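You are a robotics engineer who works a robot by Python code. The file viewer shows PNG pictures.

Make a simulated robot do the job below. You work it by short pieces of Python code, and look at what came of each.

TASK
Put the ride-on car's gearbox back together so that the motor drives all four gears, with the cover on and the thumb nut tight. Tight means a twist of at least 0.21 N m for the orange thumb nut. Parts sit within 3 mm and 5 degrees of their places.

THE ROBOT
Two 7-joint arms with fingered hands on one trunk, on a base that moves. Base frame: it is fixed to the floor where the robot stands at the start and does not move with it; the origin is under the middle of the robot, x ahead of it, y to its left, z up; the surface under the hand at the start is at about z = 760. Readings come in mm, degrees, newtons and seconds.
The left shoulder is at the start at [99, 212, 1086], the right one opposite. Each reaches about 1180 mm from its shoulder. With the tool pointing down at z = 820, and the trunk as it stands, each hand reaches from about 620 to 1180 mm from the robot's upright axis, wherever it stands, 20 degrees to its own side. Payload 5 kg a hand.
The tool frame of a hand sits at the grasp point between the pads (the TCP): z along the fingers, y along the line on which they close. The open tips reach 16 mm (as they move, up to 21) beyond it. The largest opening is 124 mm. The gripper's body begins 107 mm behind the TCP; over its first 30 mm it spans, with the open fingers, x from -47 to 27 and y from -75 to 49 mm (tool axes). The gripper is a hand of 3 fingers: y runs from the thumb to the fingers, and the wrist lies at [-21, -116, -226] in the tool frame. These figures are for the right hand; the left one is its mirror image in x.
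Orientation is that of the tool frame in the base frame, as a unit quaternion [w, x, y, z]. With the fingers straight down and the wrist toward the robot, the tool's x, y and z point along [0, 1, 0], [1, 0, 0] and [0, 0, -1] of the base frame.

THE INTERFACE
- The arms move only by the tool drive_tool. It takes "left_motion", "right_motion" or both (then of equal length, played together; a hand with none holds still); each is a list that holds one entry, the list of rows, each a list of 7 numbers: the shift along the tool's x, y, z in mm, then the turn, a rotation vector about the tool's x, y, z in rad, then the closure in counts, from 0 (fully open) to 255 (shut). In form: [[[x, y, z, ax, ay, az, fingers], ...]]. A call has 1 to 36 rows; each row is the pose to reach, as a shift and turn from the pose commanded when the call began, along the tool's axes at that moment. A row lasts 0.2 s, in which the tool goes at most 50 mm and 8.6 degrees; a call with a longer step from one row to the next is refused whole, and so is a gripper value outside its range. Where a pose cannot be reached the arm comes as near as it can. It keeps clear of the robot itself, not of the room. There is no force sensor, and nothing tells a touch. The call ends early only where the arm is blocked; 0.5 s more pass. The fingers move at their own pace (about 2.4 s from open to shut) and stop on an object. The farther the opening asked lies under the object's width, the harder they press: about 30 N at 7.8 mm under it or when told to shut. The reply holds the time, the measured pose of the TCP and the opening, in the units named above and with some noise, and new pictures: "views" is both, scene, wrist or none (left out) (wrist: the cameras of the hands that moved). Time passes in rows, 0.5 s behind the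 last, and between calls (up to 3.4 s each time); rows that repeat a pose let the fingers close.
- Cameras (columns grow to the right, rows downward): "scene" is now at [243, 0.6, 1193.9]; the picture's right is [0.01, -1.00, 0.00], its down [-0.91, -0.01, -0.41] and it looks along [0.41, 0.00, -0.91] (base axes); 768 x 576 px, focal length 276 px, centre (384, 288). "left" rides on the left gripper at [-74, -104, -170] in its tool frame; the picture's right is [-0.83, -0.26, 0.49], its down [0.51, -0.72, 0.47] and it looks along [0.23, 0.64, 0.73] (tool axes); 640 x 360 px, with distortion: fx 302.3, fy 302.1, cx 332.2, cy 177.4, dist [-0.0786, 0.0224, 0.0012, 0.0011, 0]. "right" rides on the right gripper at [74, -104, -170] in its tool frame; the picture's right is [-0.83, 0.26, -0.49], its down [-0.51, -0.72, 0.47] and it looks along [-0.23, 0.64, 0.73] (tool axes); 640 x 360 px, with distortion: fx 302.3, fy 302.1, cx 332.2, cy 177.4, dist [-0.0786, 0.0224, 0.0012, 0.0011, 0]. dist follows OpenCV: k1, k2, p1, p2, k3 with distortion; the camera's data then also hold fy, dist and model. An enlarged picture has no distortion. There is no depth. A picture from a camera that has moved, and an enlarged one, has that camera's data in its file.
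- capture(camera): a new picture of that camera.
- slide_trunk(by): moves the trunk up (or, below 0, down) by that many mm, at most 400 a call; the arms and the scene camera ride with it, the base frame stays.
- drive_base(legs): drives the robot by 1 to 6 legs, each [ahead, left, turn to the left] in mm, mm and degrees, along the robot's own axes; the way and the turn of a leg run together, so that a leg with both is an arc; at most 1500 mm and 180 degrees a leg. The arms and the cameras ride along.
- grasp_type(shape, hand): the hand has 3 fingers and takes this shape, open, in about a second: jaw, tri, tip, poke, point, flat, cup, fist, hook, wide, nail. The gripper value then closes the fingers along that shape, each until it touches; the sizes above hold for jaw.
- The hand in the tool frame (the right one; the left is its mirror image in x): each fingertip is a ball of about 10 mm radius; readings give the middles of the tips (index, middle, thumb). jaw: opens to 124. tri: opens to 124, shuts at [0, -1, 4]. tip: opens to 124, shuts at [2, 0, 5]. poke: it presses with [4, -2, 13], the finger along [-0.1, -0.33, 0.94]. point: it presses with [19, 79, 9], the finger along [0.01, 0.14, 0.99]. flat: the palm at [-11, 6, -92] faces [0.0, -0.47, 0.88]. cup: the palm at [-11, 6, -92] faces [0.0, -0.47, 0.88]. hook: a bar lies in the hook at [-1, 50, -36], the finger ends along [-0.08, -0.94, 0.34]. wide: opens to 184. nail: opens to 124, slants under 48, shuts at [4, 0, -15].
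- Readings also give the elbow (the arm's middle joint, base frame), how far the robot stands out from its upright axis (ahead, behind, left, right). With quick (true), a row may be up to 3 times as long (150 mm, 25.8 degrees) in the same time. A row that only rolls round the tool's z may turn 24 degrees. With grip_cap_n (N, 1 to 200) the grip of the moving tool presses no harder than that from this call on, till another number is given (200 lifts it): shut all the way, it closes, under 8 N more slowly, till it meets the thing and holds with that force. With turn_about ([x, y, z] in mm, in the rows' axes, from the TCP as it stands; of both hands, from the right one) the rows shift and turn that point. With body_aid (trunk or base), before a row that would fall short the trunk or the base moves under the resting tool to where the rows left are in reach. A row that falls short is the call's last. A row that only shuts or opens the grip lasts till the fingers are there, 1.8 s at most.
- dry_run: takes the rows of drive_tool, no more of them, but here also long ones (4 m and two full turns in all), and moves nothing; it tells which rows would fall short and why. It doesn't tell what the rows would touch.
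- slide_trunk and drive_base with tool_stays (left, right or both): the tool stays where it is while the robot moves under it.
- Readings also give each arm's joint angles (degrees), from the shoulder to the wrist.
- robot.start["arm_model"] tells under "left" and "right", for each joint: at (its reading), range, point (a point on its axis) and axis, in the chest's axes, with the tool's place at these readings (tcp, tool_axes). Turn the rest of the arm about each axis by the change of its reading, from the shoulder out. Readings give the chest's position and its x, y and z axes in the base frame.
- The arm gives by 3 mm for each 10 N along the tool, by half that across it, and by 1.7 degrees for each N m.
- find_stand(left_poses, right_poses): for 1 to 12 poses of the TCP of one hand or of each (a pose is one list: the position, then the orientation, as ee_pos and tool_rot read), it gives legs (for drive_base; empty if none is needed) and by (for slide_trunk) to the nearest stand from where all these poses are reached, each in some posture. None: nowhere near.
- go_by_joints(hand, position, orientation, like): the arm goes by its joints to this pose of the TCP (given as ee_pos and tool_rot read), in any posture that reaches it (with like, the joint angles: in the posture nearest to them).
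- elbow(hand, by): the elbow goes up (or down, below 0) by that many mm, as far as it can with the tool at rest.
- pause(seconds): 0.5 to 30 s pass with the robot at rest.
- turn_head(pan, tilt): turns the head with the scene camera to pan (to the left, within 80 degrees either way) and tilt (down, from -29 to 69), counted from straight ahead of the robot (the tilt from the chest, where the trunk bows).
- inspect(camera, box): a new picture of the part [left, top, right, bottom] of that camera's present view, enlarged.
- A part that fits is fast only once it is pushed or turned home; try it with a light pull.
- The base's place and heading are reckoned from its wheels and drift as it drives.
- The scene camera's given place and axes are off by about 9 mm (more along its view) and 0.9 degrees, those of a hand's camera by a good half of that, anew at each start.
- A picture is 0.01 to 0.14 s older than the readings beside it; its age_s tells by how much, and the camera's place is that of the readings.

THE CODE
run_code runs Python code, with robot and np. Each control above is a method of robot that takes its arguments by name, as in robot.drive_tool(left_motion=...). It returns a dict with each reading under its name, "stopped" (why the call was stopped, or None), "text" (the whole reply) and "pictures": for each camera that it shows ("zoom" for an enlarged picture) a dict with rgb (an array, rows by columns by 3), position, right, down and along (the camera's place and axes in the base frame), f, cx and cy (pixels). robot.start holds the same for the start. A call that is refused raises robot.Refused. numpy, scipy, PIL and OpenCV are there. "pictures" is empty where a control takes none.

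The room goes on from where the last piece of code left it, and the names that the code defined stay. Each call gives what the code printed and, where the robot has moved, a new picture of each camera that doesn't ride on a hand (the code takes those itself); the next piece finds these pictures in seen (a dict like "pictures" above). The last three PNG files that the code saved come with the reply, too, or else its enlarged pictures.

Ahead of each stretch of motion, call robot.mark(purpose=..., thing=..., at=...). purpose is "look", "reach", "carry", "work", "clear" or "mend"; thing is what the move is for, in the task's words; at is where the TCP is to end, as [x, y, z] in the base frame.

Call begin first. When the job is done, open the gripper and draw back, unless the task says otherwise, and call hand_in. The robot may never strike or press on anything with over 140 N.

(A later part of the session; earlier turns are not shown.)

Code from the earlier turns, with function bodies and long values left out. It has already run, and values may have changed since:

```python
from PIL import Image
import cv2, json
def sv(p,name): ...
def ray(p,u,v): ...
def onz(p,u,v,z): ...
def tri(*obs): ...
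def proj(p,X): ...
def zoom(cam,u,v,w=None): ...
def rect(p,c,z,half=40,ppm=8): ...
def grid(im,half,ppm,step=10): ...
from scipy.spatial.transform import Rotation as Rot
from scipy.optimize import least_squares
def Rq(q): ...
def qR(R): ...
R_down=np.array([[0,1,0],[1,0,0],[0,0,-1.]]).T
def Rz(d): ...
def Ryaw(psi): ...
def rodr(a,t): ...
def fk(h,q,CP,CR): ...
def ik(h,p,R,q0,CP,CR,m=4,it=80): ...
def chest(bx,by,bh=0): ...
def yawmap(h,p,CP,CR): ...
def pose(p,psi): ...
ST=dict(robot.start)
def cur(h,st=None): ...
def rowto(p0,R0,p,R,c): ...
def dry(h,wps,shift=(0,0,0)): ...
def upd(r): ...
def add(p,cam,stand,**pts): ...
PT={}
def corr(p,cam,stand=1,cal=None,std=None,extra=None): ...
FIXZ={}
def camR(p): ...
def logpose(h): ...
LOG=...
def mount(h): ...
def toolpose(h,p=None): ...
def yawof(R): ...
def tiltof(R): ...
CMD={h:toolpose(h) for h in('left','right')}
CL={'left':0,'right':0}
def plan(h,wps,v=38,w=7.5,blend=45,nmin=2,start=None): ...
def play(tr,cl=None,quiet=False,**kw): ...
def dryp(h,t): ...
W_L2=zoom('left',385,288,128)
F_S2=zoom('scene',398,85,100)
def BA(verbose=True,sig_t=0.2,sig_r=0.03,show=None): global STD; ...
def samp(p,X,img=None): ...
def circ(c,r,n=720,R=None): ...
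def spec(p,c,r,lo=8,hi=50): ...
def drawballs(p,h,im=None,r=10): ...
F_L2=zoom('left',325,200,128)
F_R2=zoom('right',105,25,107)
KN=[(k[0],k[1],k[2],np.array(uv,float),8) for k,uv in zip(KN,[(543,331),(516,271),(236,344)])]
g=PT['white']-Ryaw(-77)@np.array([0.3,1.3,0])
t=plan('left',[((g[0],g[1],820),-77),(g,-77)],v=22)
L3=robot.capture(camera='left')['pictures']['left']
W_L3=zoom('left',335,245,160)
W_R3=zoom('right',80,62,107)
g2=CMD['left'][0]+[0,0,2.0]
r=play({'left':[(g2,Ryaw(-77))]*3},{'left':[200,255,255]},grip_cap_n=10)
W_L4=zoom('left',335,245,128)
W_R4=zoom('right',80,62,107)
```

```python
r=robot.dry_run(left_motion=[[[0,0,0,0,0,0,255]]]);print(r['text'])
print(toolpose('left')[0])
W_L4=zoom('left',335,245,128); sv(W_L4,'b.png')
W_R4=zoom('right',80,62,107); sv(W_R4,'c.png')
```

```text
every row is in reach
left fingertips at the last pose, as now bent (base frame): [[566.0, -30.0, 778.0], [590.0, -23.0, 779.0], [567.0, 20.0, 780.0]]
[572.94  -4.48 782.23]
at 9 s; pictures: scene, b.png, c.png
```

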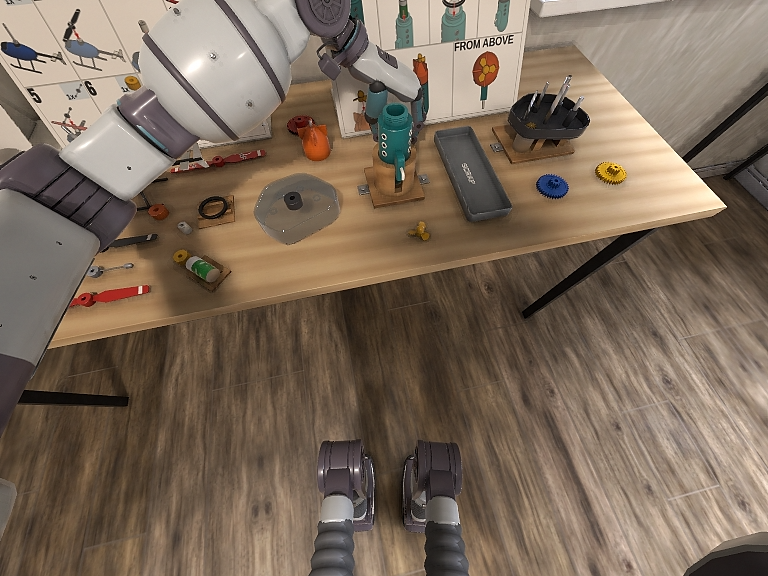

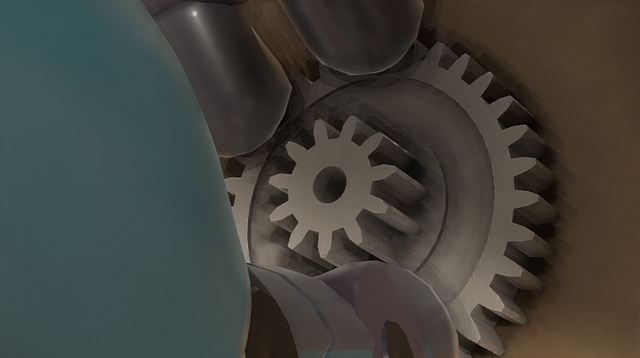

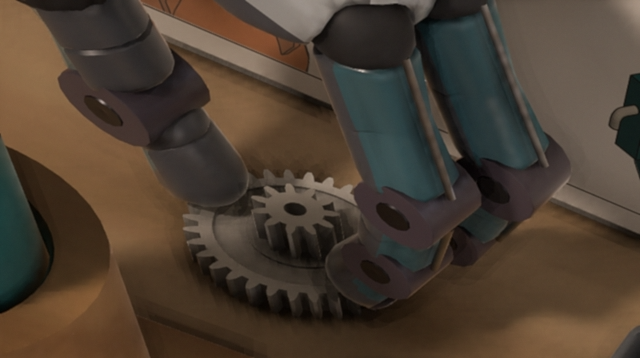

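```python
g2=CMD['left'][0]+[0,0,2.2]
robot.mark(purpose='reach',thing='white gear',at=[float(x) for x in g2])
r=play({'left':[(g2,Ryaw(-77))]*3},{'left':[255,255,255]},grip_cap_n=10)
W_L5=zoom('left',335,245,128); Image.fromarray(drawballs(corr(W_L5,'left'),'left')).save('b.png')
W_R5=zoom('right',80,62,107); sv(W_R5,'c.png')
```

```text
left t 10.0 rows 3 at [574.09  -3.06 785.45] err [1.36 1.38 0.24] yaw -76.83 tilt [-0.12  0.1 ] gap 27.3 cl 255.0 
   tips [[-12.1, 25.9, 4.4], [12.3, 20.1, 3.7], [0.0, -21.8, 3.1]] q [100.2, 30.8, -61.0, 91.3, 83.2, -70.8, -25.7] chest [-132.1, 0.7, 1097.6]
at 10 s; pictures: scene, b.png, c.png
```

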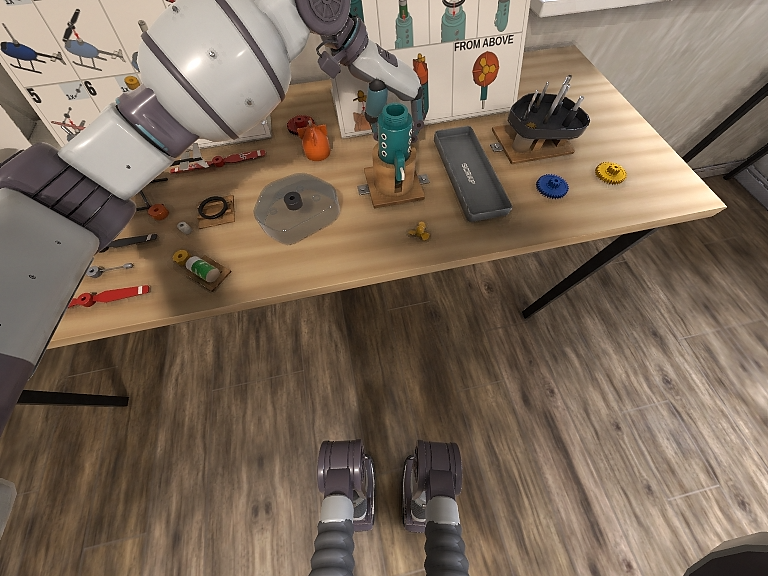

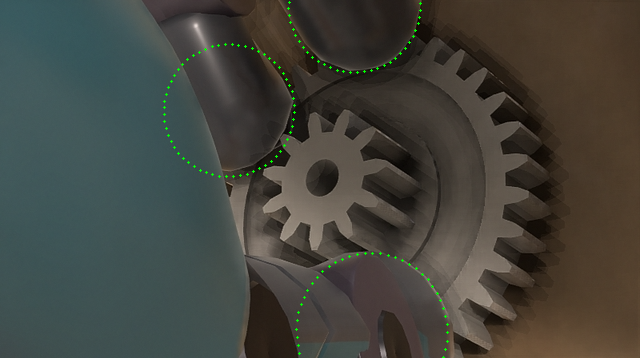

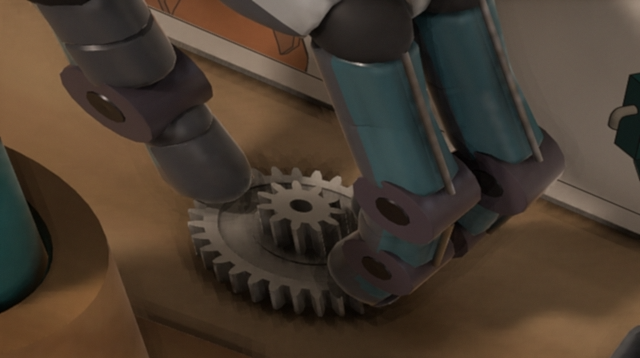

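```python
BA(show=['white','A1','scrL'])
U_L5=zoom('left',575,320,107); sv(U_L5,'a.png'); print('pred scrL',proj(corr(U_L5,'left'),PT['scrL']))
print('gear now',tri((corr(W_L5,'left'),322.5,177.5),(corr(W_R5,'right'),302,206)))
print('gear before',tri((corr(W_L4,'left'),330,184.5),(corr(W_R4,'right'),295.5,209)))
print('gear L3',tri((corr(W_L3,'left'),326,182),(corr(W_R3,'right'),295.5,210.5)))
for hh,e,R,c,Rc in LOG:
    print(hh,e,R.T@(c-e))
CP=np.array(ST['chest position']);CR=np.array(ST['chest axes']).T
for q in ([107.4, 29.9, -58.7, 92.1, 87.1, -77.0, -21.4],[99.9, 30.9, -61.0, 91.5, 83.0, -70.5, -25.8],[100.1, 30.8, -61.0, 91.2, 83.1, -70.6, -25.8],ST['left_joint angles']): print(fk('left',q,CP,CR)[0])
im=cv2.resize(W_R5['rgb'][150:330,170:490],None,fx=3,fy=3,interpolation=cv2.INTER_CUBIC); Image.fromarray(np.clip(im*1.8,0,255).astype(np.uint8)).save('b.png')
Z=zoom('left',345,215,107); Image.fromarray(np.clip(Z['rgb']*2.0,0,255).astype(np.uint8)).save('c.png')
```

```text
cost 24.112446717331167 n 69
scene [-1.71 -2.58  4.05  0.4  -0.79  0.15] +- [1.87 1.02 1.21 0.08 0.13 0.19]
left [-5.52 -5.16 -0.84 -0.25 -0.43 -0.34] +- [0.92 0.81 0.82 0.13 0.13 0.17]
right [-0.71  0.13 -2.58 -0.64  0.04 -0.22] +- [1.73 1.33 1.62 0.18 0.15 0.16]
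std [0.1  2.14 0.1 ]
     A1 [ 597.77 -275.42  866.52] +- [1.14 0.94 0.7 ]
   scrL [451.72  59.28 766.77] +- [0.62 0.45 0.75]
  white [572.96  -5.65 779.08] +- [0.57 0.59 0.66]
('scene', 'known', 8, array([-3.55,  2.72]))
('scene', 'known', 8, array([-6.07,  6.38]))
('scene', 'known', 8, array([-6.15, -0.37]))
pred scrL [[339.51 156.66]]
gear now (array([575.52,  -5.69, 780.25]), [1.1, 1.1])
gear before (array([572.75,  -5.12, 779.52]), [0.2, 0.2])
gear L3 (array([572.27,  -5.5 , 779.55]), [0.2, 0.2])
left [ 682.3   72.2 1091.7] [ -74.2  -102.21 -172.09]
right [ 561.5 -428.4 1100.1] [  73.04 -103.54 -169.95]
left [ 466.9   75.4 1090.9] [ -75.01 -102.83 -171.99]
right [ 348.8 -426.  1099.4] [  73.79 -104.64 -170.15]
left [571.2  -7.8 890.8] [ -75.29 -101.76 -168.87]
left [572.1  -5.5 782.7] [ -74.83 -105.01 -171.07]
left [572.9  -4.  783.4] [ -74.   -102.63 -169.6 ]
left [572.6  -4.  785.9] [ -72.59 -103.4  -170.23]
[570.68  -9.44 890.93]
[571.55  -4.55 782.26]
[573.41  -4.28 783.76]
[572.39  -4.44 785.1 ]
at 10 s; pictures: a.png, b.png, c.png
```

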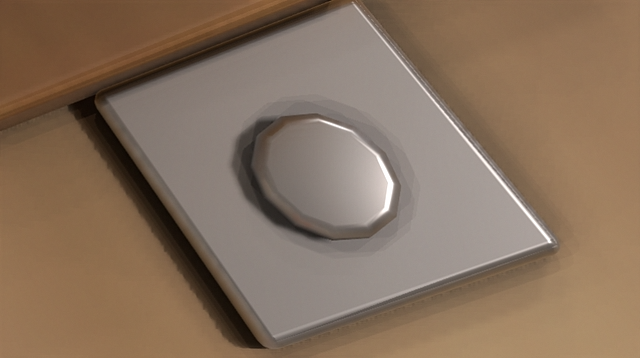

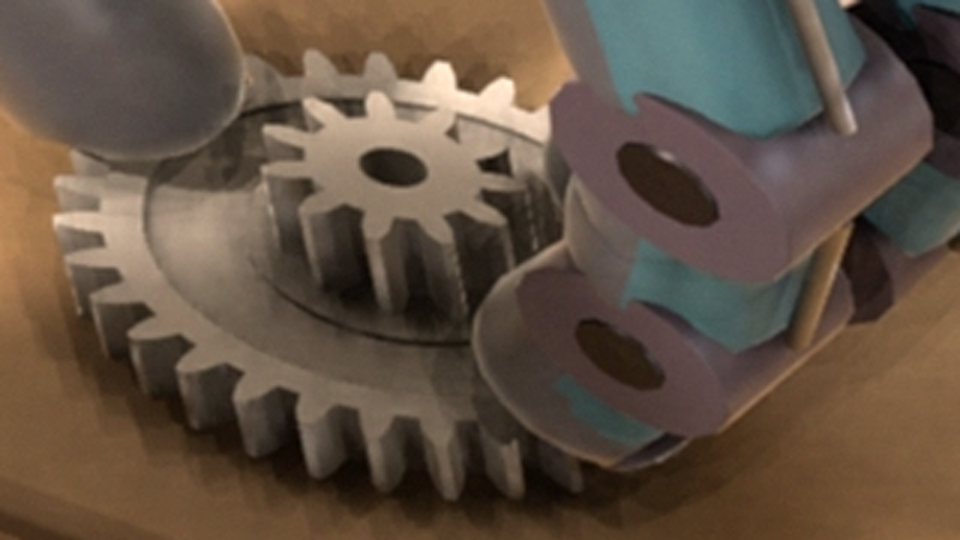

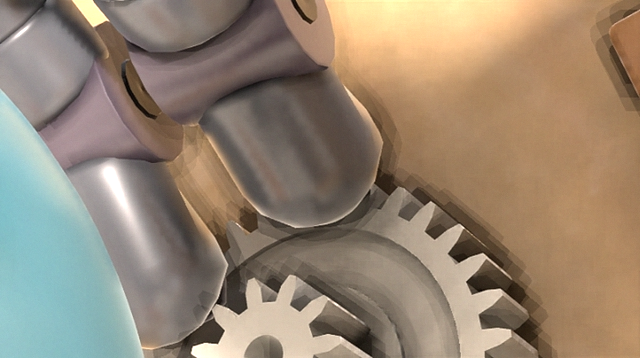

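```python
r=upd(robot.pause(seconds=1.0)); logpose('left')
print(r['clock'],r['left_ee_pos'],toolpose('left')[0],r['left_finger_gap'],r['left_fingertips'],r['left_joint angles'])
W_L5=zoom('left',335,240,128); Image.fromarray(np.clip(drawballs(corr(W_L5,'left'),'left')*1.6,0,255).astype(np.uint8)).save('b.png')
W_R5=zoom('right',80,62,107); 
im=cv2.resize(W_R5['rgb'][150:330,170:490],None,fx=3,fy=3,interpolation=cv2.INTER_CUBIC); Image.fromarray(np.clip(im*1.8,0,255).astype(np.uint8)).save('c.png')
```

```text
11.0 [572.8, -3.9, 785.9] [574.04  -3.12 785.49] 27.3 [[-12.1, 25.9, 4.4], [12.3, 20.1, 3.7], [0.0, -21.8, 3.1]] [100.2, 30.8, -61.0, 91.3, 83.2, -70.8, -25.7]
at 11 s; pictures: scene, b.png, c.png
```

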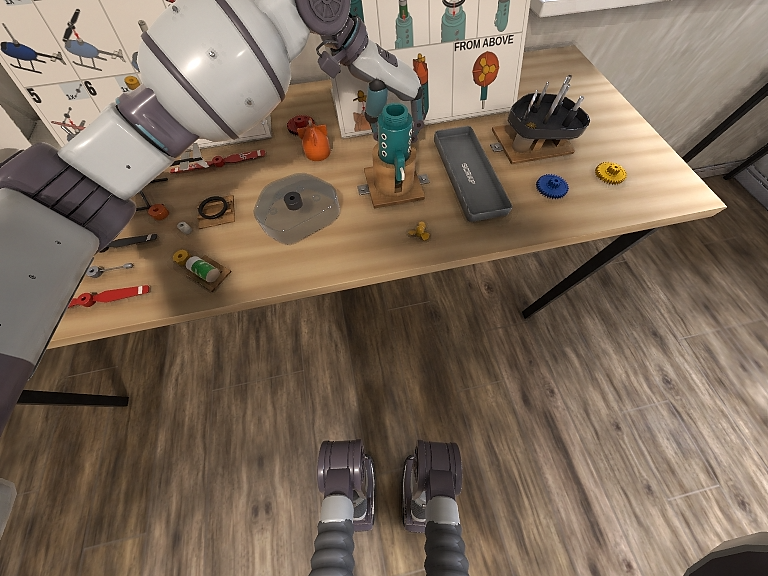

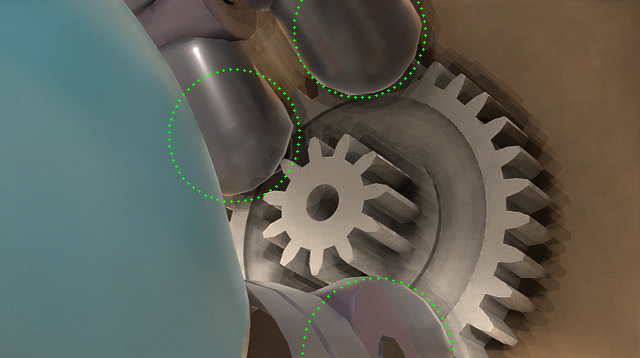

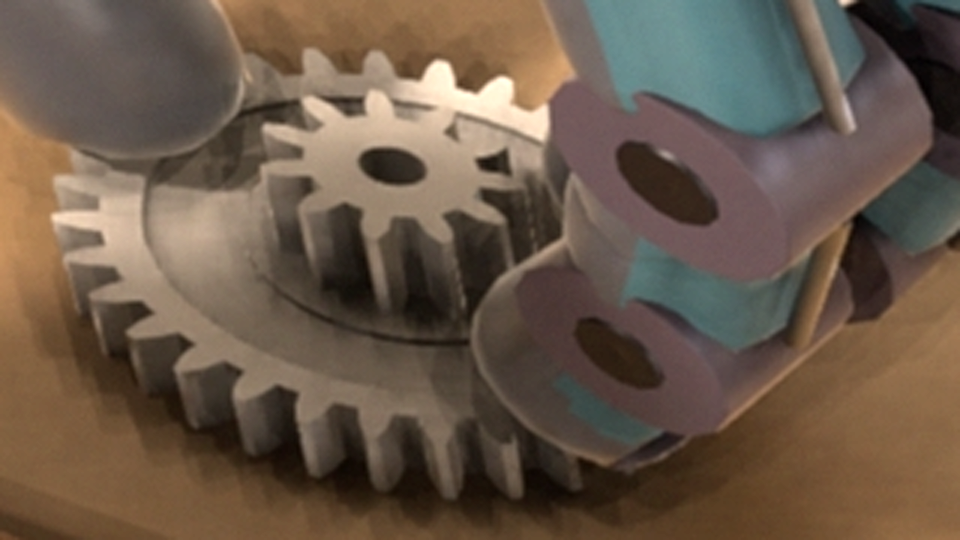

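```python
from scipy.ndimage import gaussian_filter, map_coordinates
MOD=1.6
def teeth(N,ph,z,small=False):
    rp=MOD*N/2
    prof=[(-2.0,0.95),(-0.6,1.05),(0.3,0.95),(1.6,0.3)] if small else [(-2.0,1.35),(-1.0,1.28),(0,1.02),(1.6,0.42)]
    P=[];Nn=[]
    for k in range(N):
        a=np.radians(ph)+2*np.pi*k/N;er=np.array([np.cos(a),np.sin(a),0]);et=np.array([-np.sin(a),np.cos(a),0])
        for (r0,w0),(r1,w1) in zip(prof[:-1],prof[1:]):
            for s in(1,-1):
                for f_ in ((0.5,) if r1-r0<1.2 else (0.3,0.7)):
                    P.append(er*(rp+r0+(r1-r0)*f_)+et*s*(w0+(w1-w0)*f_));n=er*(w0-w1)+et*s*(r1-r0);Nn.append(n/np.linalg.norm(n))
        P.append(er*(rp+1.6));Nn.append(er)
        a2=a+np.pi/N;e2=np.array([np.cos(a2),np.sin(a2),0]);P.append(e2*(rp-2));Nn.append(e2)
    P=np.array(P);P[:,2]=z;return P,np.array(Nn)
def ring(r,z,n=48,sg=1):
    P=circ([0,0,z],r,n);Nn=circ([0,0,0],1,n)*sg;return P,Nn
GEAR={'white':dict(N=32,n=11,bore=2.8),'yellow':dict(N=34,n=12,bore=3.3),'blue':dict(N=36,n=12,bore=3.8),'red':dict(N=38,n=0,bore=4.3),'pin':dict(N=0,n=10,bore=0)}
HP=11.5
def gmodel(g,ph,php,parts='wpb',hp=None):
    G=GEAR[g];L=[];hp=HP if hp is None else hp
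    if G['N'] and 'w' in parts: L.append(teeth(G['N'],ph,-hp))
    if G['n'] and 'p' in parts: L.append(teeth(G['n'],php,0,True))
    if G['bore'] and 'b' in parts: L.append(ring(G['bore'],0,40,-1))
    return np.vstack([l[0] for l in L]),np.vstack([l[1] for l in L])
def gworld(x,P):
    R=Rot.from_rotvec(np.radians([x[3],x[4],0])).as_matrix();return P@R.T+x[:3],R
def gray(p,ch=None,s=1.0):
    im=p['rgb'].astype(float);g=im.sum(2)/3 if ch is None else im@np.array(ch,float)
    return gaussian_filter(np.log(np.maximum(g,0)+12),s)
def gfit(g,pics,x0,free=(0,1,2,5,6),parts='wpb',ch=None,rng=(6,4,3,2,2),prior=None,thr=0.02):
    """x: centre of the top face xyz, tilt x, tilt y, wheel phase, pinion phase, pinion height"""
    x=np.array(list(x0)+([HP] if len(x0)==7 else []),float);G=[gray(p,ch) for p in pics];free=list(free);xi=x.copy()
    for R_ in rng:
        M=[]
        for p,im in zip(pics,G):
            P,Nn=gmodel(g,x[5],x[6],parts,x[7]);X,R=gworld(x,P);uv=proj(p,X);tg=proj(p,X+0.1*np.cross([0,0,1],Nn)@R.T)-uv;nn=proj(p,X+0.1*Nn@R.T)-uv
            n2=np.stack([tg[:,1],-tg[:,0]],1);n2/=np.linalg.norm(n2,axis=1)[:,None];n2*=np.sign((n2*nn).sum(1))[:,None]
            s=np.arange(-R_-.5,R_+.51,0.25);Q=uv[:,None]+s[None,:,None]*n2[:,None]
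            I=map_coordinates(im,[Q[...,1],Q[...,0]],order=1,mode='nearest');D=-(I[:,4:]-I[:,:-4]);sm=s[2:-2];k=D.argmax(1);mx=D.max(1)
            H,W=im.shape;ok=(mx>thr)&(k>0)&(k<len(sm)-1)&(uv[:,0]>3)&(uv[:,0]<W-4)&(uv[:,1]>3)&(uv[:,1]<H-4)
            M.append((ok,uv+sm[k][:,None]*n2,n2,np.minimum(mx/0.08,1)))
        def f(y):
            xx=x.copy();xx[free]=y;P,_=gmodel(g,xx[5],xx[6],parts,xx[7]);X,_=gworld(xx,P)
            r=[(((proj(p,X)-m[1])*m[2]).sum(1)*m[3])[m[0]] for p,m in zip(pics,M)]
            if prior: r.append([(xx[i]-xi[i])/s for i,s in prior.items()])
            return np.concatenate(r)
        s=least_squares(f,x[free],loss='cauchy',f_scale=0.7);x[free]=s.x
    return x,(int(sum(m[0].sum() for m in M)),len(P)*len(pics),round(float(np.median(abs(s.fun))),2))
def gdraw(g,p,x,gain=1.5,parts='wpb',sc=1):
    im=np.clip(p['rgb']*float(gain),0,255).astype(np.uint8)
    if sc!=1: im=cv2.resize(im,None,fx=sc,fy=sc,interpolation=cv2.INTER_CUBIC)
    P,_=gmodel(g,x[5],x[6],parts,x[7] if len(x)>7 else None)
    for u in (proj(p,gworld(x,P)[0])+0.5)*sc-0.5:
        if 0<=u[0]<im.shape[1]-1 and 0<=u[1]<im.shape[0]-1: im[int(round(u[1])),int(round(u[0]))]=(0,255,0)
    return im
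def ginit(g,p,c):
    G=GEAR[g];out=[]
    for N,z in ((G['N'],HP),(G['n'],0)):
        if not N: out.append(0);continue
        s=samp(p,circ(np.array(c)-[0,0,z],MOD*N/2-0.2)).sum(1);F=np.fft.rfft(s);out.append((-np.degrees(np.angle(F[N]))/N)%(360/N))
    return list(c)+[0,0]+out
pw=corr(W_L2,'left');x,i=gfit('white',[pw],ginit('white',pw,PT['white']),free=(0,1,2,3,4,5,6,7));print('L2 alone',x,i)
ims=[gdraw('white',pw,x)]
for nm,a,b in (('before',W_L4,W_R4),('now',W_L5,W_R5)):
    pl,pr=corr(a,'left'),corr(b,'right')
    for p,uv in ((pl,(330,184.5) if nm=='before' else (322.5,202)),(pr,(295.5,209) if nm=='before' else (302,206))):
        x,i=gfit('white',[p],ginit('white',p,onz(p,*uv,779.8)),free=(0,1,2,3,4,5,6),prior={2:1.0});print(nm,x,i)
        if nm=='now': ims.append(gdraw('white',p,x))
Image.fromarray(np.vstack(ims)).save('a.png')
```

```text
L2 alone [572.44  -4.96 781.35   0.1   -0.12   0.75  15.14  10.93] (488, 492, 0.25)
before [572.85  -5.03 780.05  -0.54   0.22   0.5   14.67  11.5 ] (307, 492, 0.49)
before [571.68  -5.82 780.79   1.26  -0.17   0.38  14.92  11.5 ] (335, 492, 0.32)
now [575.71  -4.98 782.65  -0.34   1.17  10.38  13.19  11.5 ] (296, 492, 0.49)
now [572.68  -7.16 782.72   1.45   0.78  10.15  13.58  11.5 ] (322, 492, 0.45)
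at 11 s; pictures: a.png
```

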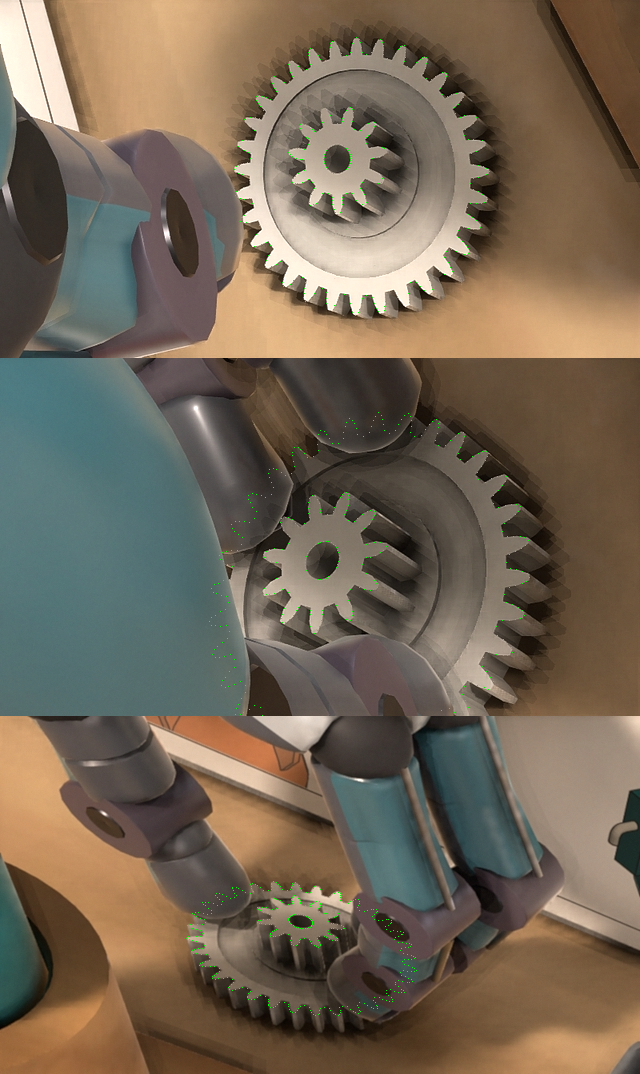

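```python
HP=11.0
g2=CMD['left'][0]+Ryaw(-77)@np.array([0.7,0.7,0])
robot.mark(purpose='mend',thing='white gear',at=[float(x) for x in g2])
r=play({'left':[(g2,Ryaw(-77))]*2},{'left':[186,186]})
def inhand(h,g,pic=None,uv=None,z=None,free=(0,1,2,3,4,5,6),x0=None,**kw):
    """gear pose in a frame fixed to the tool (tool at the origin, yaw 0, pointing down)"""
    p=pic;t,Q,_=mount(h);q=dict(p);Rc=R_down@Q;q.update(position=R_down@t,right=Rc[:,0],down=Rc[:,1],along=Rc[:,2]);q=corr(q,h)
    if x0 is None: x0=ginit(g,q,onz(q,*uv,z) if uv is not None else np.array([1.3,0.3,z]))
    x,i=gfit(g,[q],x0,free=free,**kw);return x,i,q
W_L6=zoom('left',335,240,128)
x,i,q=inhand('left','white',W_L6,z=-5.5);print(x,i)
sv({'rgb':gdraw('white',q,x)},'b.png')
W_R6=zoom('right',80,62,107); 
im=cv2.resize(W_R6['rgb'][150:330,170:490],None,fx=3,fy=3,interpolation=cv2.INTER_CUBIC); Image.fromarray(np.clip(im*1.8,0,255).astype(np.uint8)).save('c.png')
```

```text
left t 12.0 rows 2 at [573.91  -3.21 785.62] err [0.33 1.76 0.41] yaw -76.82 tilt [-0.13  0.1 ] gap 32.2 cl 186.0 
   tips [[-12.5, 26.3, 4.9], [12.3, 26.5, 4.9], [-1.0, -27.3, 3.7]] q [100.2, 30.8, -61.0, 91.3, 83.2, -70.8, -25.7] chest [-132.0, 0.8, 1097.6]
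[ 0.74  0.68 -3.89  0.12 -0.03  8.37 24.72 11.  ] (326, 492, 0.27)
at 12 s; pictures: scene, b.png, c.png
```

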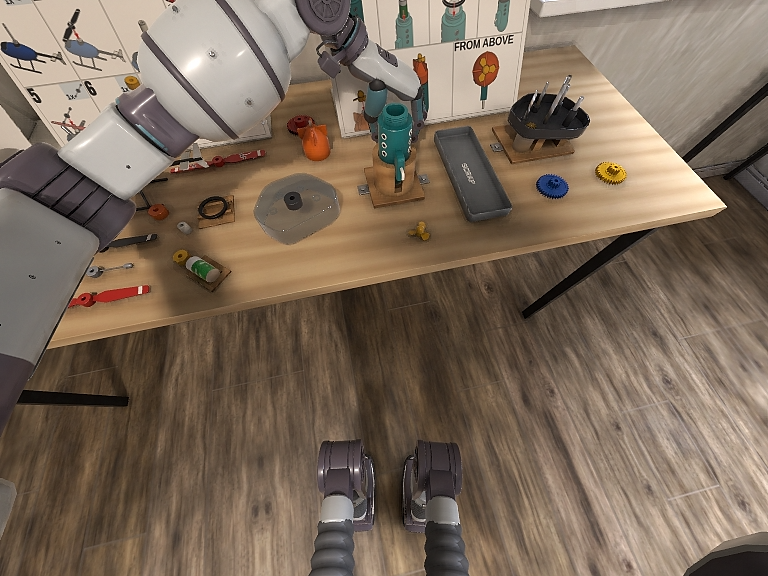

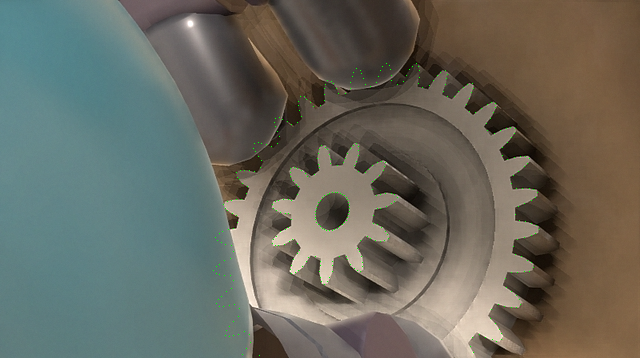

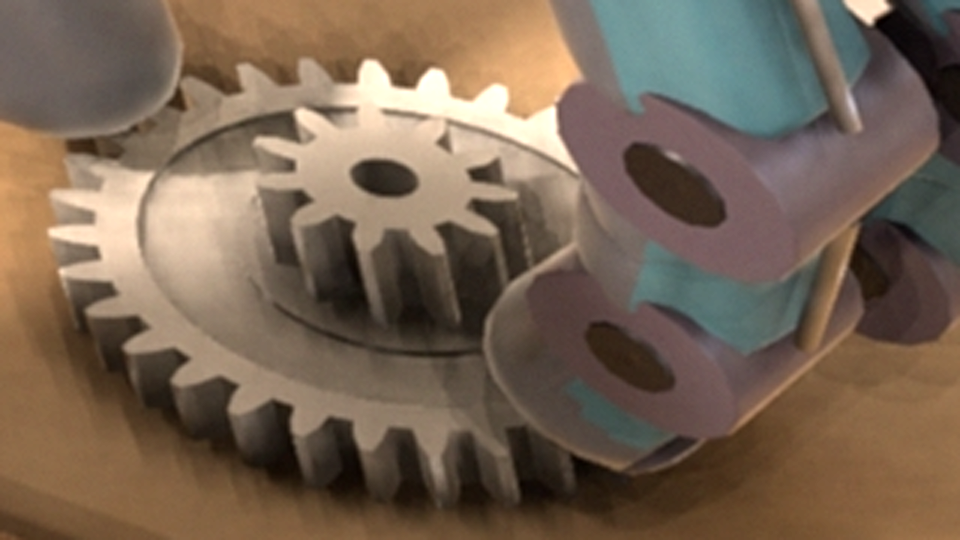

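```python
robot.mark(purpose='reach',thing='white gear',at=[float(x) for x in g2])
r=play({'left':[(g2,Ryaw(-77))]*2},{'left':[255,255]},grip_cap_n=10)
W_L6=zoom('left',335,240,128)
x,i,q=inhand('left','white',W_L6,z=-4.5);print(x,i)
sv({'rgb':gdraw('white',q,x)},'b.png')
W_R6=zoom('right',80,62,107); 
im=cv2.resize(W_R6['rgb'][150:330,170:490],None,fx=3,fy=3,interpolation=cv2.INTER_CUBIC); Image.fromarray(np.clip(im*1.8,0,255).astype(np.uint8)).save('c.png')
```

```text
left t 14.0 rows 2 at [573.02  -4.29 786.76] err [-0.56  0.68  1.55] yaw -76.85 tilt [-0.1   0.05] gap 9.3 cl 255.0 
   tips [[-13.0, 12.7, 4.7], [12.7, 14.3, 4.2], [0.7, -14.7, 3.8]] q [100.3, 30.8, -61.0, 91.3, 83.2, -70.9, -25.7] chest [-132.2, 0.7, 1097.6]
[ 1.87  0.97 -5.02  0.26 -0.09  2.45 29.87 11.  ] (192, 492, 0.44)
at 14 s; pictures: scene, b.png, c.png
```

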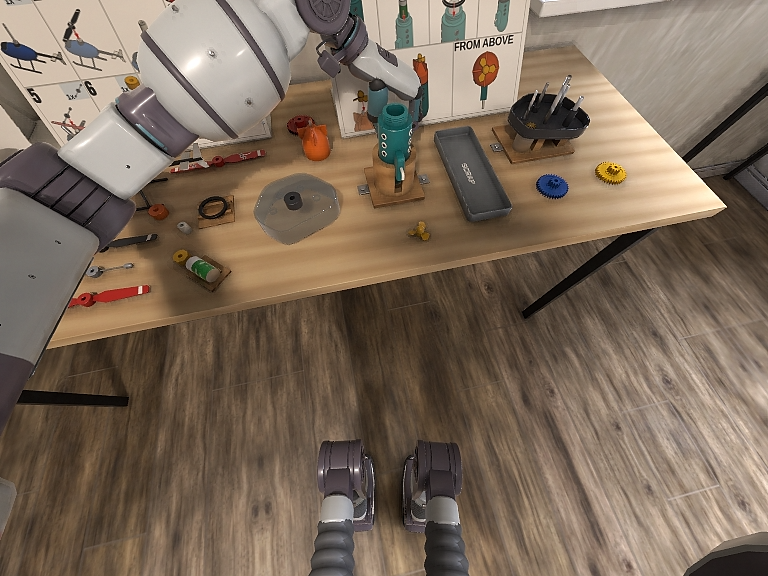

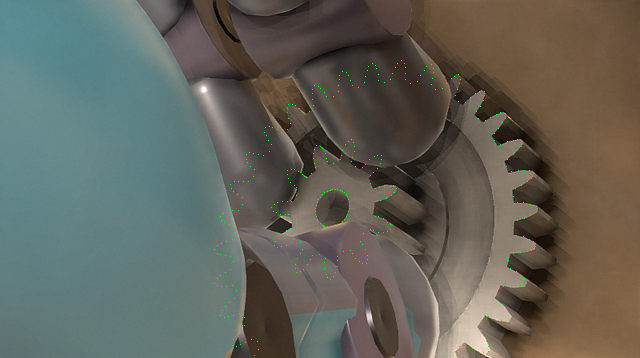

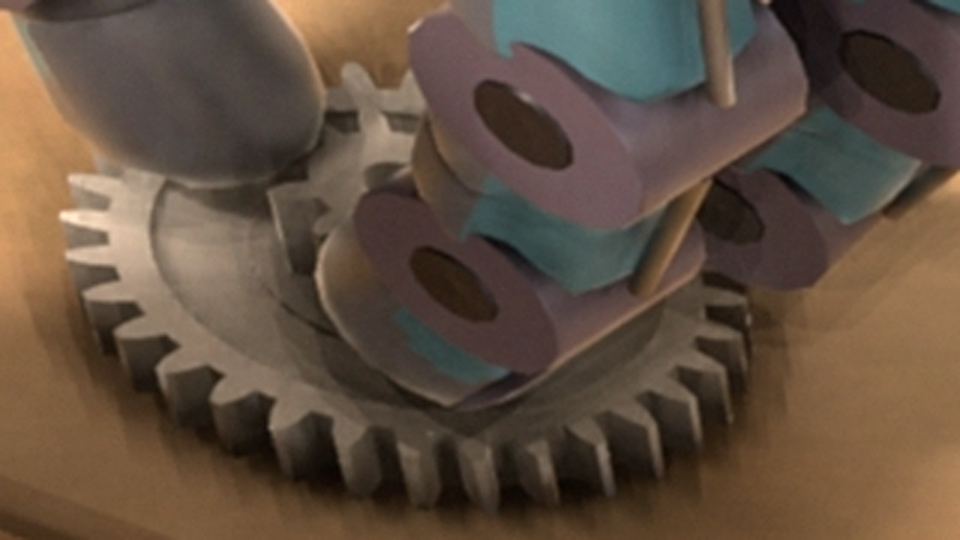

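```python
for nm,p,z in (('L2',W_L2,-110),('L3 cmd781',W_L3,-2),('L4 cmd783',W_L4,-2.5),('L5',W_L5,-3),('L6',W_L6,-5)):
    for fr in ((0,1,2,3,4,5,6),(0,1,2,5,6)):
        x,i,q=inhand('left','white',p,uv={'L2':(337,159),'L3':(326,182),'L4':(330,184.5),'L5':(322.5,202),'L6':(332,208)}[nm[:2]],z=z,free=fr);print(nm,x,i)
# side profile of the fingers from the scene camera, closure 150, in tool y-z
e2=np.array([571.0,-9,890.0]);R2=Ryaw(-76.8);ps=corr(F_S2,'scene')
def side(p,e,R,xp,half=50,ppm=8,zc=-15):
    n=2*half*ppm;jj,ii=np.meshgrid(np.arange(n),np.arange(n//2+80))
    X=e+np.stack([np.full(ii.shape,xp),jj/ppm-half,ii/ppm-35],-1).reshape(-1,3)@R.T
    uv=proj(p,X).reshape(ii.shape+(2,)).astype(np.float32);im=np.clip(cv2.remap(p['rgb'],uv[...,0],uv[...,1],cv2.INTER_CUBIC)*1.5,0,255).astype(np.uint8)
    for z in range(-30,26,5): cv2.line(im,(0,(z+35)*ppm),(n,(z+35)*ppm),(255,255,0) if z==0 else (0,160,0),1)
    for y in range(-50,51,10): cv2.line(im,((y+half)*ppm,0),((y+half)*ppm,20),(255,0,0),1)
    return im
Image.fromarray(np.hstack([side(ps,e2,R2,0.4)[:,:300],side(ps,e2,R2,-12.2)[:,500:]])).save('a.png')
```

```text
L2 [  -3.97    2.9  -108.22    0.27   -0.03   10.03   26.47   11.  ] (487, 492, 0.25)
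L2 [  -4.03    2.9  -108.05    0.      0.      9.99   26.35   11.  ] (487, 492, 0.25)
L3 cmd781 [ 0.16  0.36 -1.46 -0.08  0.13  9.97 26.32 11.  ] (321, 492, 0.26)
L3 cmd781 [ 0.23  0.41 -1.6   0.    0.    9.97 26.34 11.  ] (321, 492, 0.26)
L4 cmd783 [-0.12 -0.07 -1.36 -0.15  0.24  9.84 26.21 11.  ] (303, 492, 0.28)
L4 cmd783 [-0.04 -0.02 -1.53  0.    0.    9.81 26.21 11.  ] (306, 492, 0.48)
L5 [ 1.6   0.88 -1.72 -0.97  0.75  8.53 24.82 11.  ] (293, 492, 0.27)
L5 [ 1.7   0.91 -1.89  0.    0.    8.64 24.97 11.  ] (273, 492, 0.5)
L6 [ 1.85  0.96 -4.98  0.24 -0.09  2.45 29.9  11.  ] (193, 492, 0.29)
L6 [ 1.79  0.96 -4.91  0.    0.    2.46 29.98 11.  ] (193, 492, 0.28)
at 14 s; pictures: a.png
```

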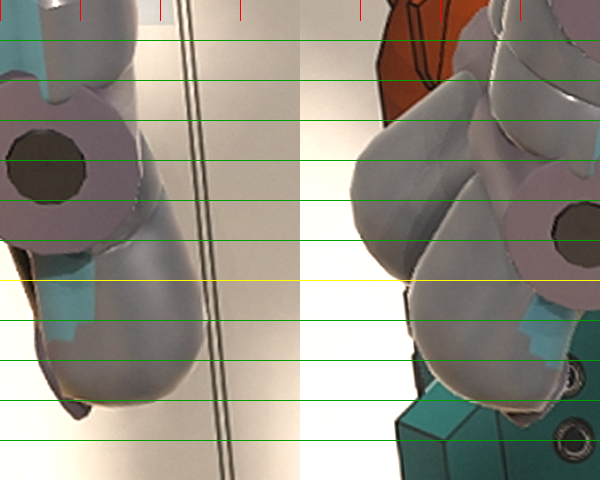

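```python
g3=CMD['left'][0]+[0,0,-3.0]
robot.mark(purpose='mend',thing='white gear',at=[float(x) for x in g3])
r=play({'left':[(g3+[0,0,2],Ryaw(-77)),(g3+[0,0,1],Ryaw(-77)),(g3,Ryaw(-77))]},{'left':[220,220,220]})
W_L7=zoom('left',335,240,128)
x,i,q=inhand('left','white',W_L7,z=-2.5);print(x,i)
r=play({'left':[(g3,Ryaw(-77))]*2},{'left':[255,255]},grip_cap_n=8)
W_L7=zoom('left',335,240,128)
x,i,q=inhand('left','white',W_L7,z=-2.5);print(x,i)
sv({'rgb':gdraw('white',q,x)},'b.png')
W_R7=zoom('right',80,62,107); 
im=cv2.resize(W_R7['rgb'][150:330,170:490],None,fx=3,fy=3,interpolation=cv2.INTER_CUBIC); Image.fromarray(np.clip(im*1.8,0,255).astype(np.uint8)).save('c.png')
```

```text
left t 15.1 rows 3 at [573.53  -4.4  785.18] err [-0.04  0.57  2.97] yaw -76.81 tilt [-0.14 -0.13] gap 17.0 cl 220.0 
   tips [[-13.3, 16.7, 4.6], [12.8, 19.1, 3.6], [1.1, -19.3, 3.5]] q [100.1, 30.8, -61.0, 91.2, 83.2, -70.8, -25.9] chest [-132.4, 0.8, 1097.6]
[ 2.25  1.14 -2.76  0.1   0.03  2.43 30.04 11.  ] (251, 492, 0.3)
left t 16.1 rows 2 at [573.67  -4.32 785.23] err [0.1  0.65 3.02] yaw -76.84 tilt [-0.14 -0.06] gap 12.4 cl 255.0 
   tips [[-12.9, 13.1, 5.2], [11.9, 16.3, 3.9], [0.1, -14.6, 2.8]] q [100.1, 30.7, -61.0, 91.2, 83.2, -70.8, -25.9] chest [-132.4, 0.8, 1097.6]
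[ 2.32  1.08 -2.73  0.1   0.02  2.53 30.18 11.  ] (216, 492, 0.27)
at 16 s; pictures: scene, b.png, c.png
```

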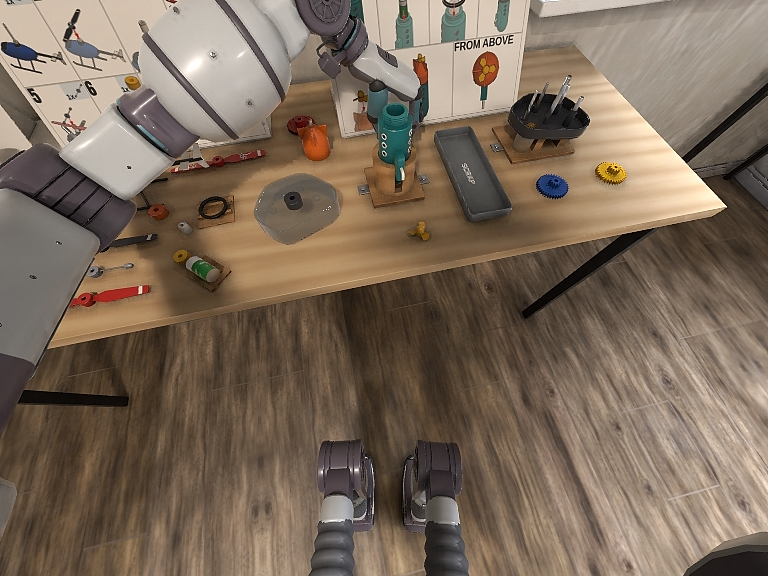

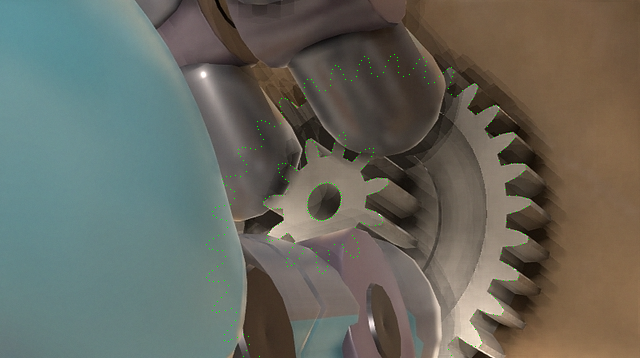

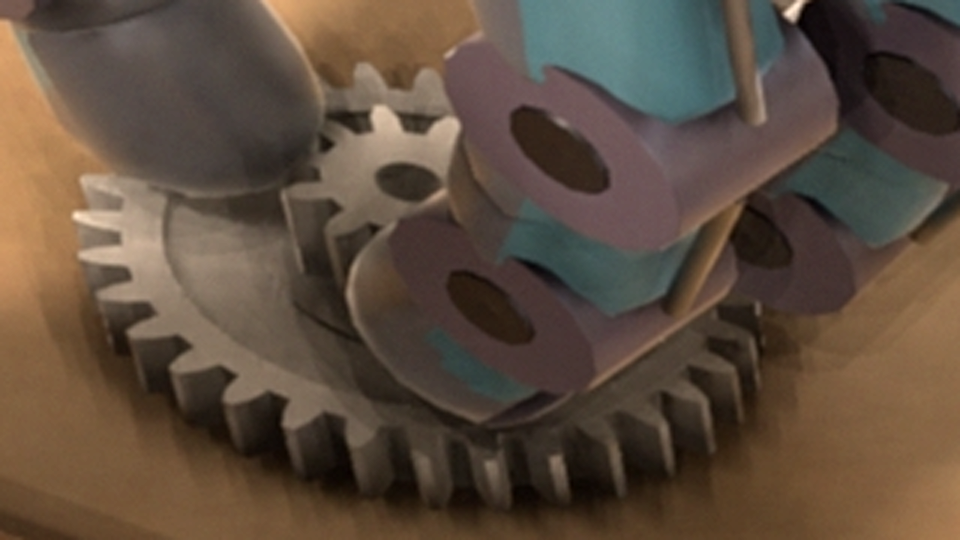

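```python
p0=CMD['left'][0].copy()
robot.mark(purpose='carry',thing='white gear',at=[float(x) for x in p0+[0,0,40]])
r=play({'left':[(p0+[0,0,d],Ryaw(-77)) for d in (4,10,19,30,40)]})
W_L8=zoom('left',335,240,128)
xw,i,q=inhand('left','white',W_L8,x0=x);print(xw,i)
sv({'rgb':gdraw('white',q,xw)},'b.png')
W_R8=zoom('right',82,48,107); sv(W_R8,'c.png')
```

```text
left t 17.6 rows 5 at [571.46  -4.96 822.5 ] err [-2.11  0.01  0.29] yaw -76.80 tilt [-0.04  0.03] gap 0.0 cl 255.0 
   tips [[-12.1, 6.3, 4.7], [11.7, 7.4, 4.8], [0.1, -8.3, 4.5]] q [102.3, 30.6, -59.7, 92.0, 84.2, -73.4, -24.1] chest [-132.0, 0.7, 1097.6]
[-1.01 -1.21  3.54 -0.91 -1.26  1.36 30.65 11.  ] (46, 492, 0.38)
at 18 s; pictures: scene, b.png, c.png
```

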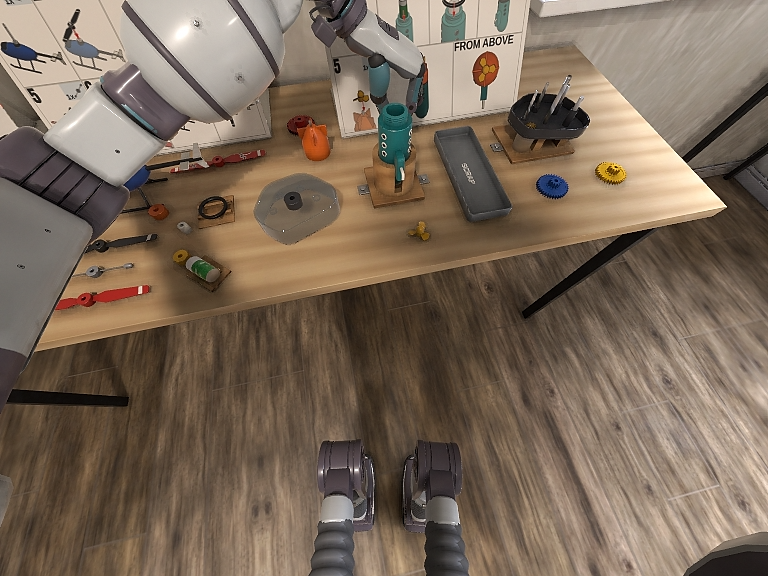

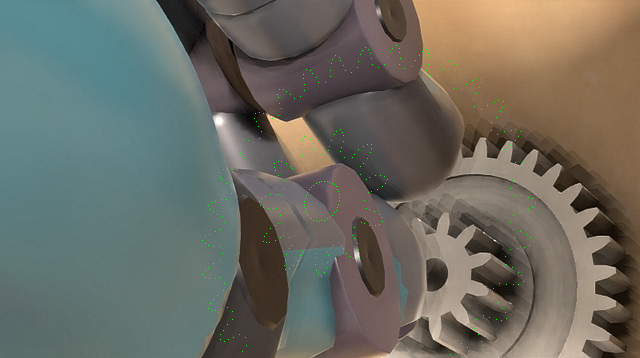

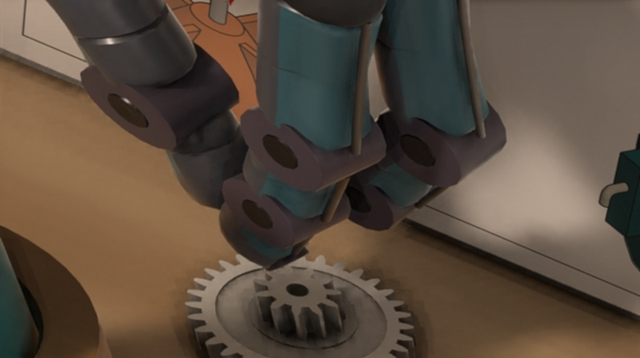

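```python
robot.mark(purpose='mend',thing='white gear',at=[float(x) for x in CMD['left'][0]])
r=upd(robot.grasp_type(shape='nail',hand='left')); CL['left']=0; print(r['left_finger_gap'],r['left_fingertips'])
r=play({'left':[CMD['left']]*2},{'left':[190,190]},grip_cap_n=5)
L9=robot.capture(camera='left')['pictures']['left']
W_L9=zoom('left',335,235,200);Image.fromarray(np.clip(drawballs(corr(W_L9,'left'),'left')*1.4,0,255).astype(np.uint8)).save('a.png')
W_R9=zoom('right',85,45,160);Image.fromarray(np.clip(drawballs(corr(W_R9,'right'),'left')*1.4,0,255).astype(np.uint8)).save('b.png')
F_S9=zoom('scene',395,95,128);Image.fromarray(drawballs(corr(F_S9,'scene'),'left')).save('c.png')
```

```text
114.0 [[-3.2, 65.9, 5.2], [12.3, -4.2, -55.0], [-0.9, -63.8, 4.8]]
left t 21.3 rows 2 at [571.53  -4.97 822.28] err [-2.05 -0.    0.07] yaw -76.80 tilt [-0.06  0.04] gap 32.4 cl 190.0 
   tips [[-4.0, 25.3, -14.1], [13.5, -5.0, -57.4], [-3.2, -26.7, -15.9]] q [102.3, 30.6, -59.7, 92.0, 84.2, -73.4, -24.1] chest [-132.0, 0.8, 1097.6]
at 21 s; pictures: scene, a.png, b.png, c.png
```

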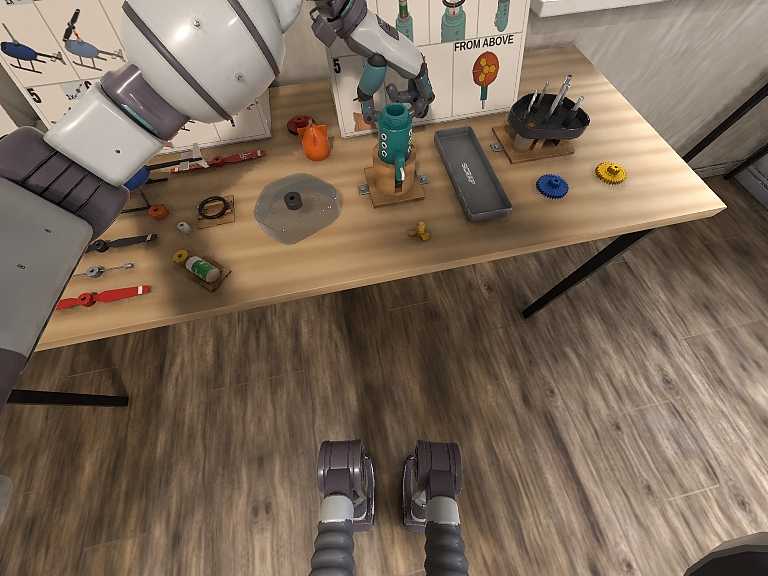

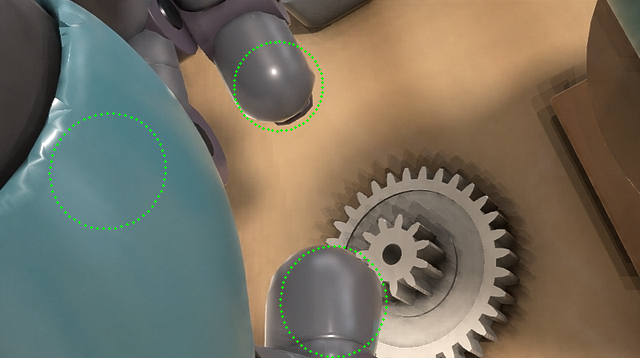

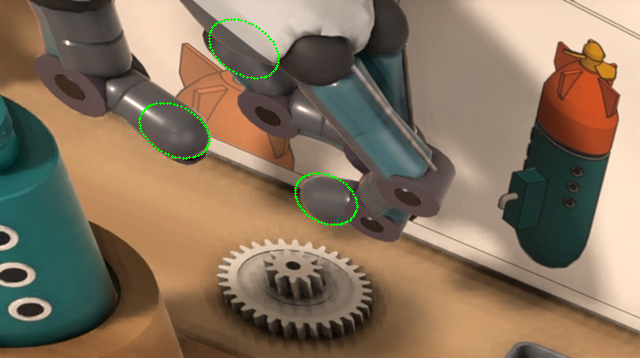

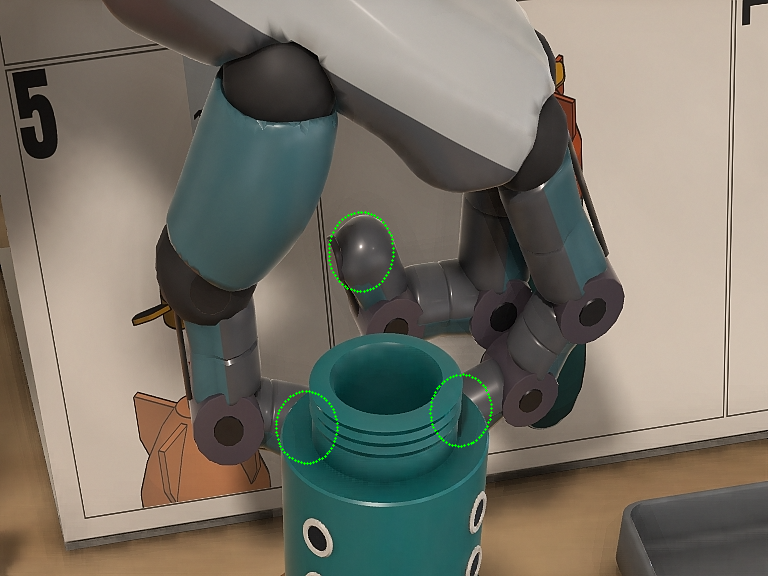

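```python
x,i,q=inhand('left','white',W_L9,uv=(392,253),z=-41);print(x,i)
uvb=proj(q,x[:3])[0];c=onz(q,*uvb,779.8-822.2);print(c)
# in-hand frame: X = tool y, Y = tool x
d=np.array([c[1]-(-3.6),c[0]-(-0.7),0]);g=CMD['left'][0]+Ryaw(-77)@d;g[2]=765.0;print(g)
t=plan('left',[(g+[0,0,25],-77),(g,-77)],v=14)
robot.mark(purpose='reach',thing='white gear',at=[float(v) for v in g])
r=play({'left':t},{'left':192})
W_L10=zoom('left',315,225,160)
x,i,q=inhand('left','white',W_L10,x0=[-0.7,-3.6,15.5,0,0,x[5],x[6]],rng=(10,8,6,4,3,2));print(x,i)
sv({'rgb':gdraw('white',q,x)},'b.png')
W_R10=zoom('right',80,62,107); sv({'rgb':np.clip(W_R10['rgb']*1.7,0,255).astype(np.uint8)},'c.png')
```

```text
[  2.43   1.83 -40.19   0.14  -0.2    4.5   32.16  11.  ] (361, 492, 0.25)
[  3.46   2.58 -42.4 ]
[580.53  -7.63 765.  ]
left t 23.1 rows 7 at [579.41  -6.38 764.25] err [-1.12  1.25 -0.75] yaw -76.87 tilt [-0.15  0.07] gap 31.5 cl 192.0 
   tips [[-4.4, 24.9, -13.9], [13.5, -5.0, -57.4], [-3.2, -26.7, -15.9]] q [99.0, 29.9, -61.2, 89.3, 82.4, -69.8, -27.4] chest [-132.1, 0.8, 1098.1]
[-1.07 -5.65 16.88  0.23 -0.08  4.56 32.24 11.  ] (362, 492, 0.26)
at 23 s; pictures: scene, b.png, c.png
```

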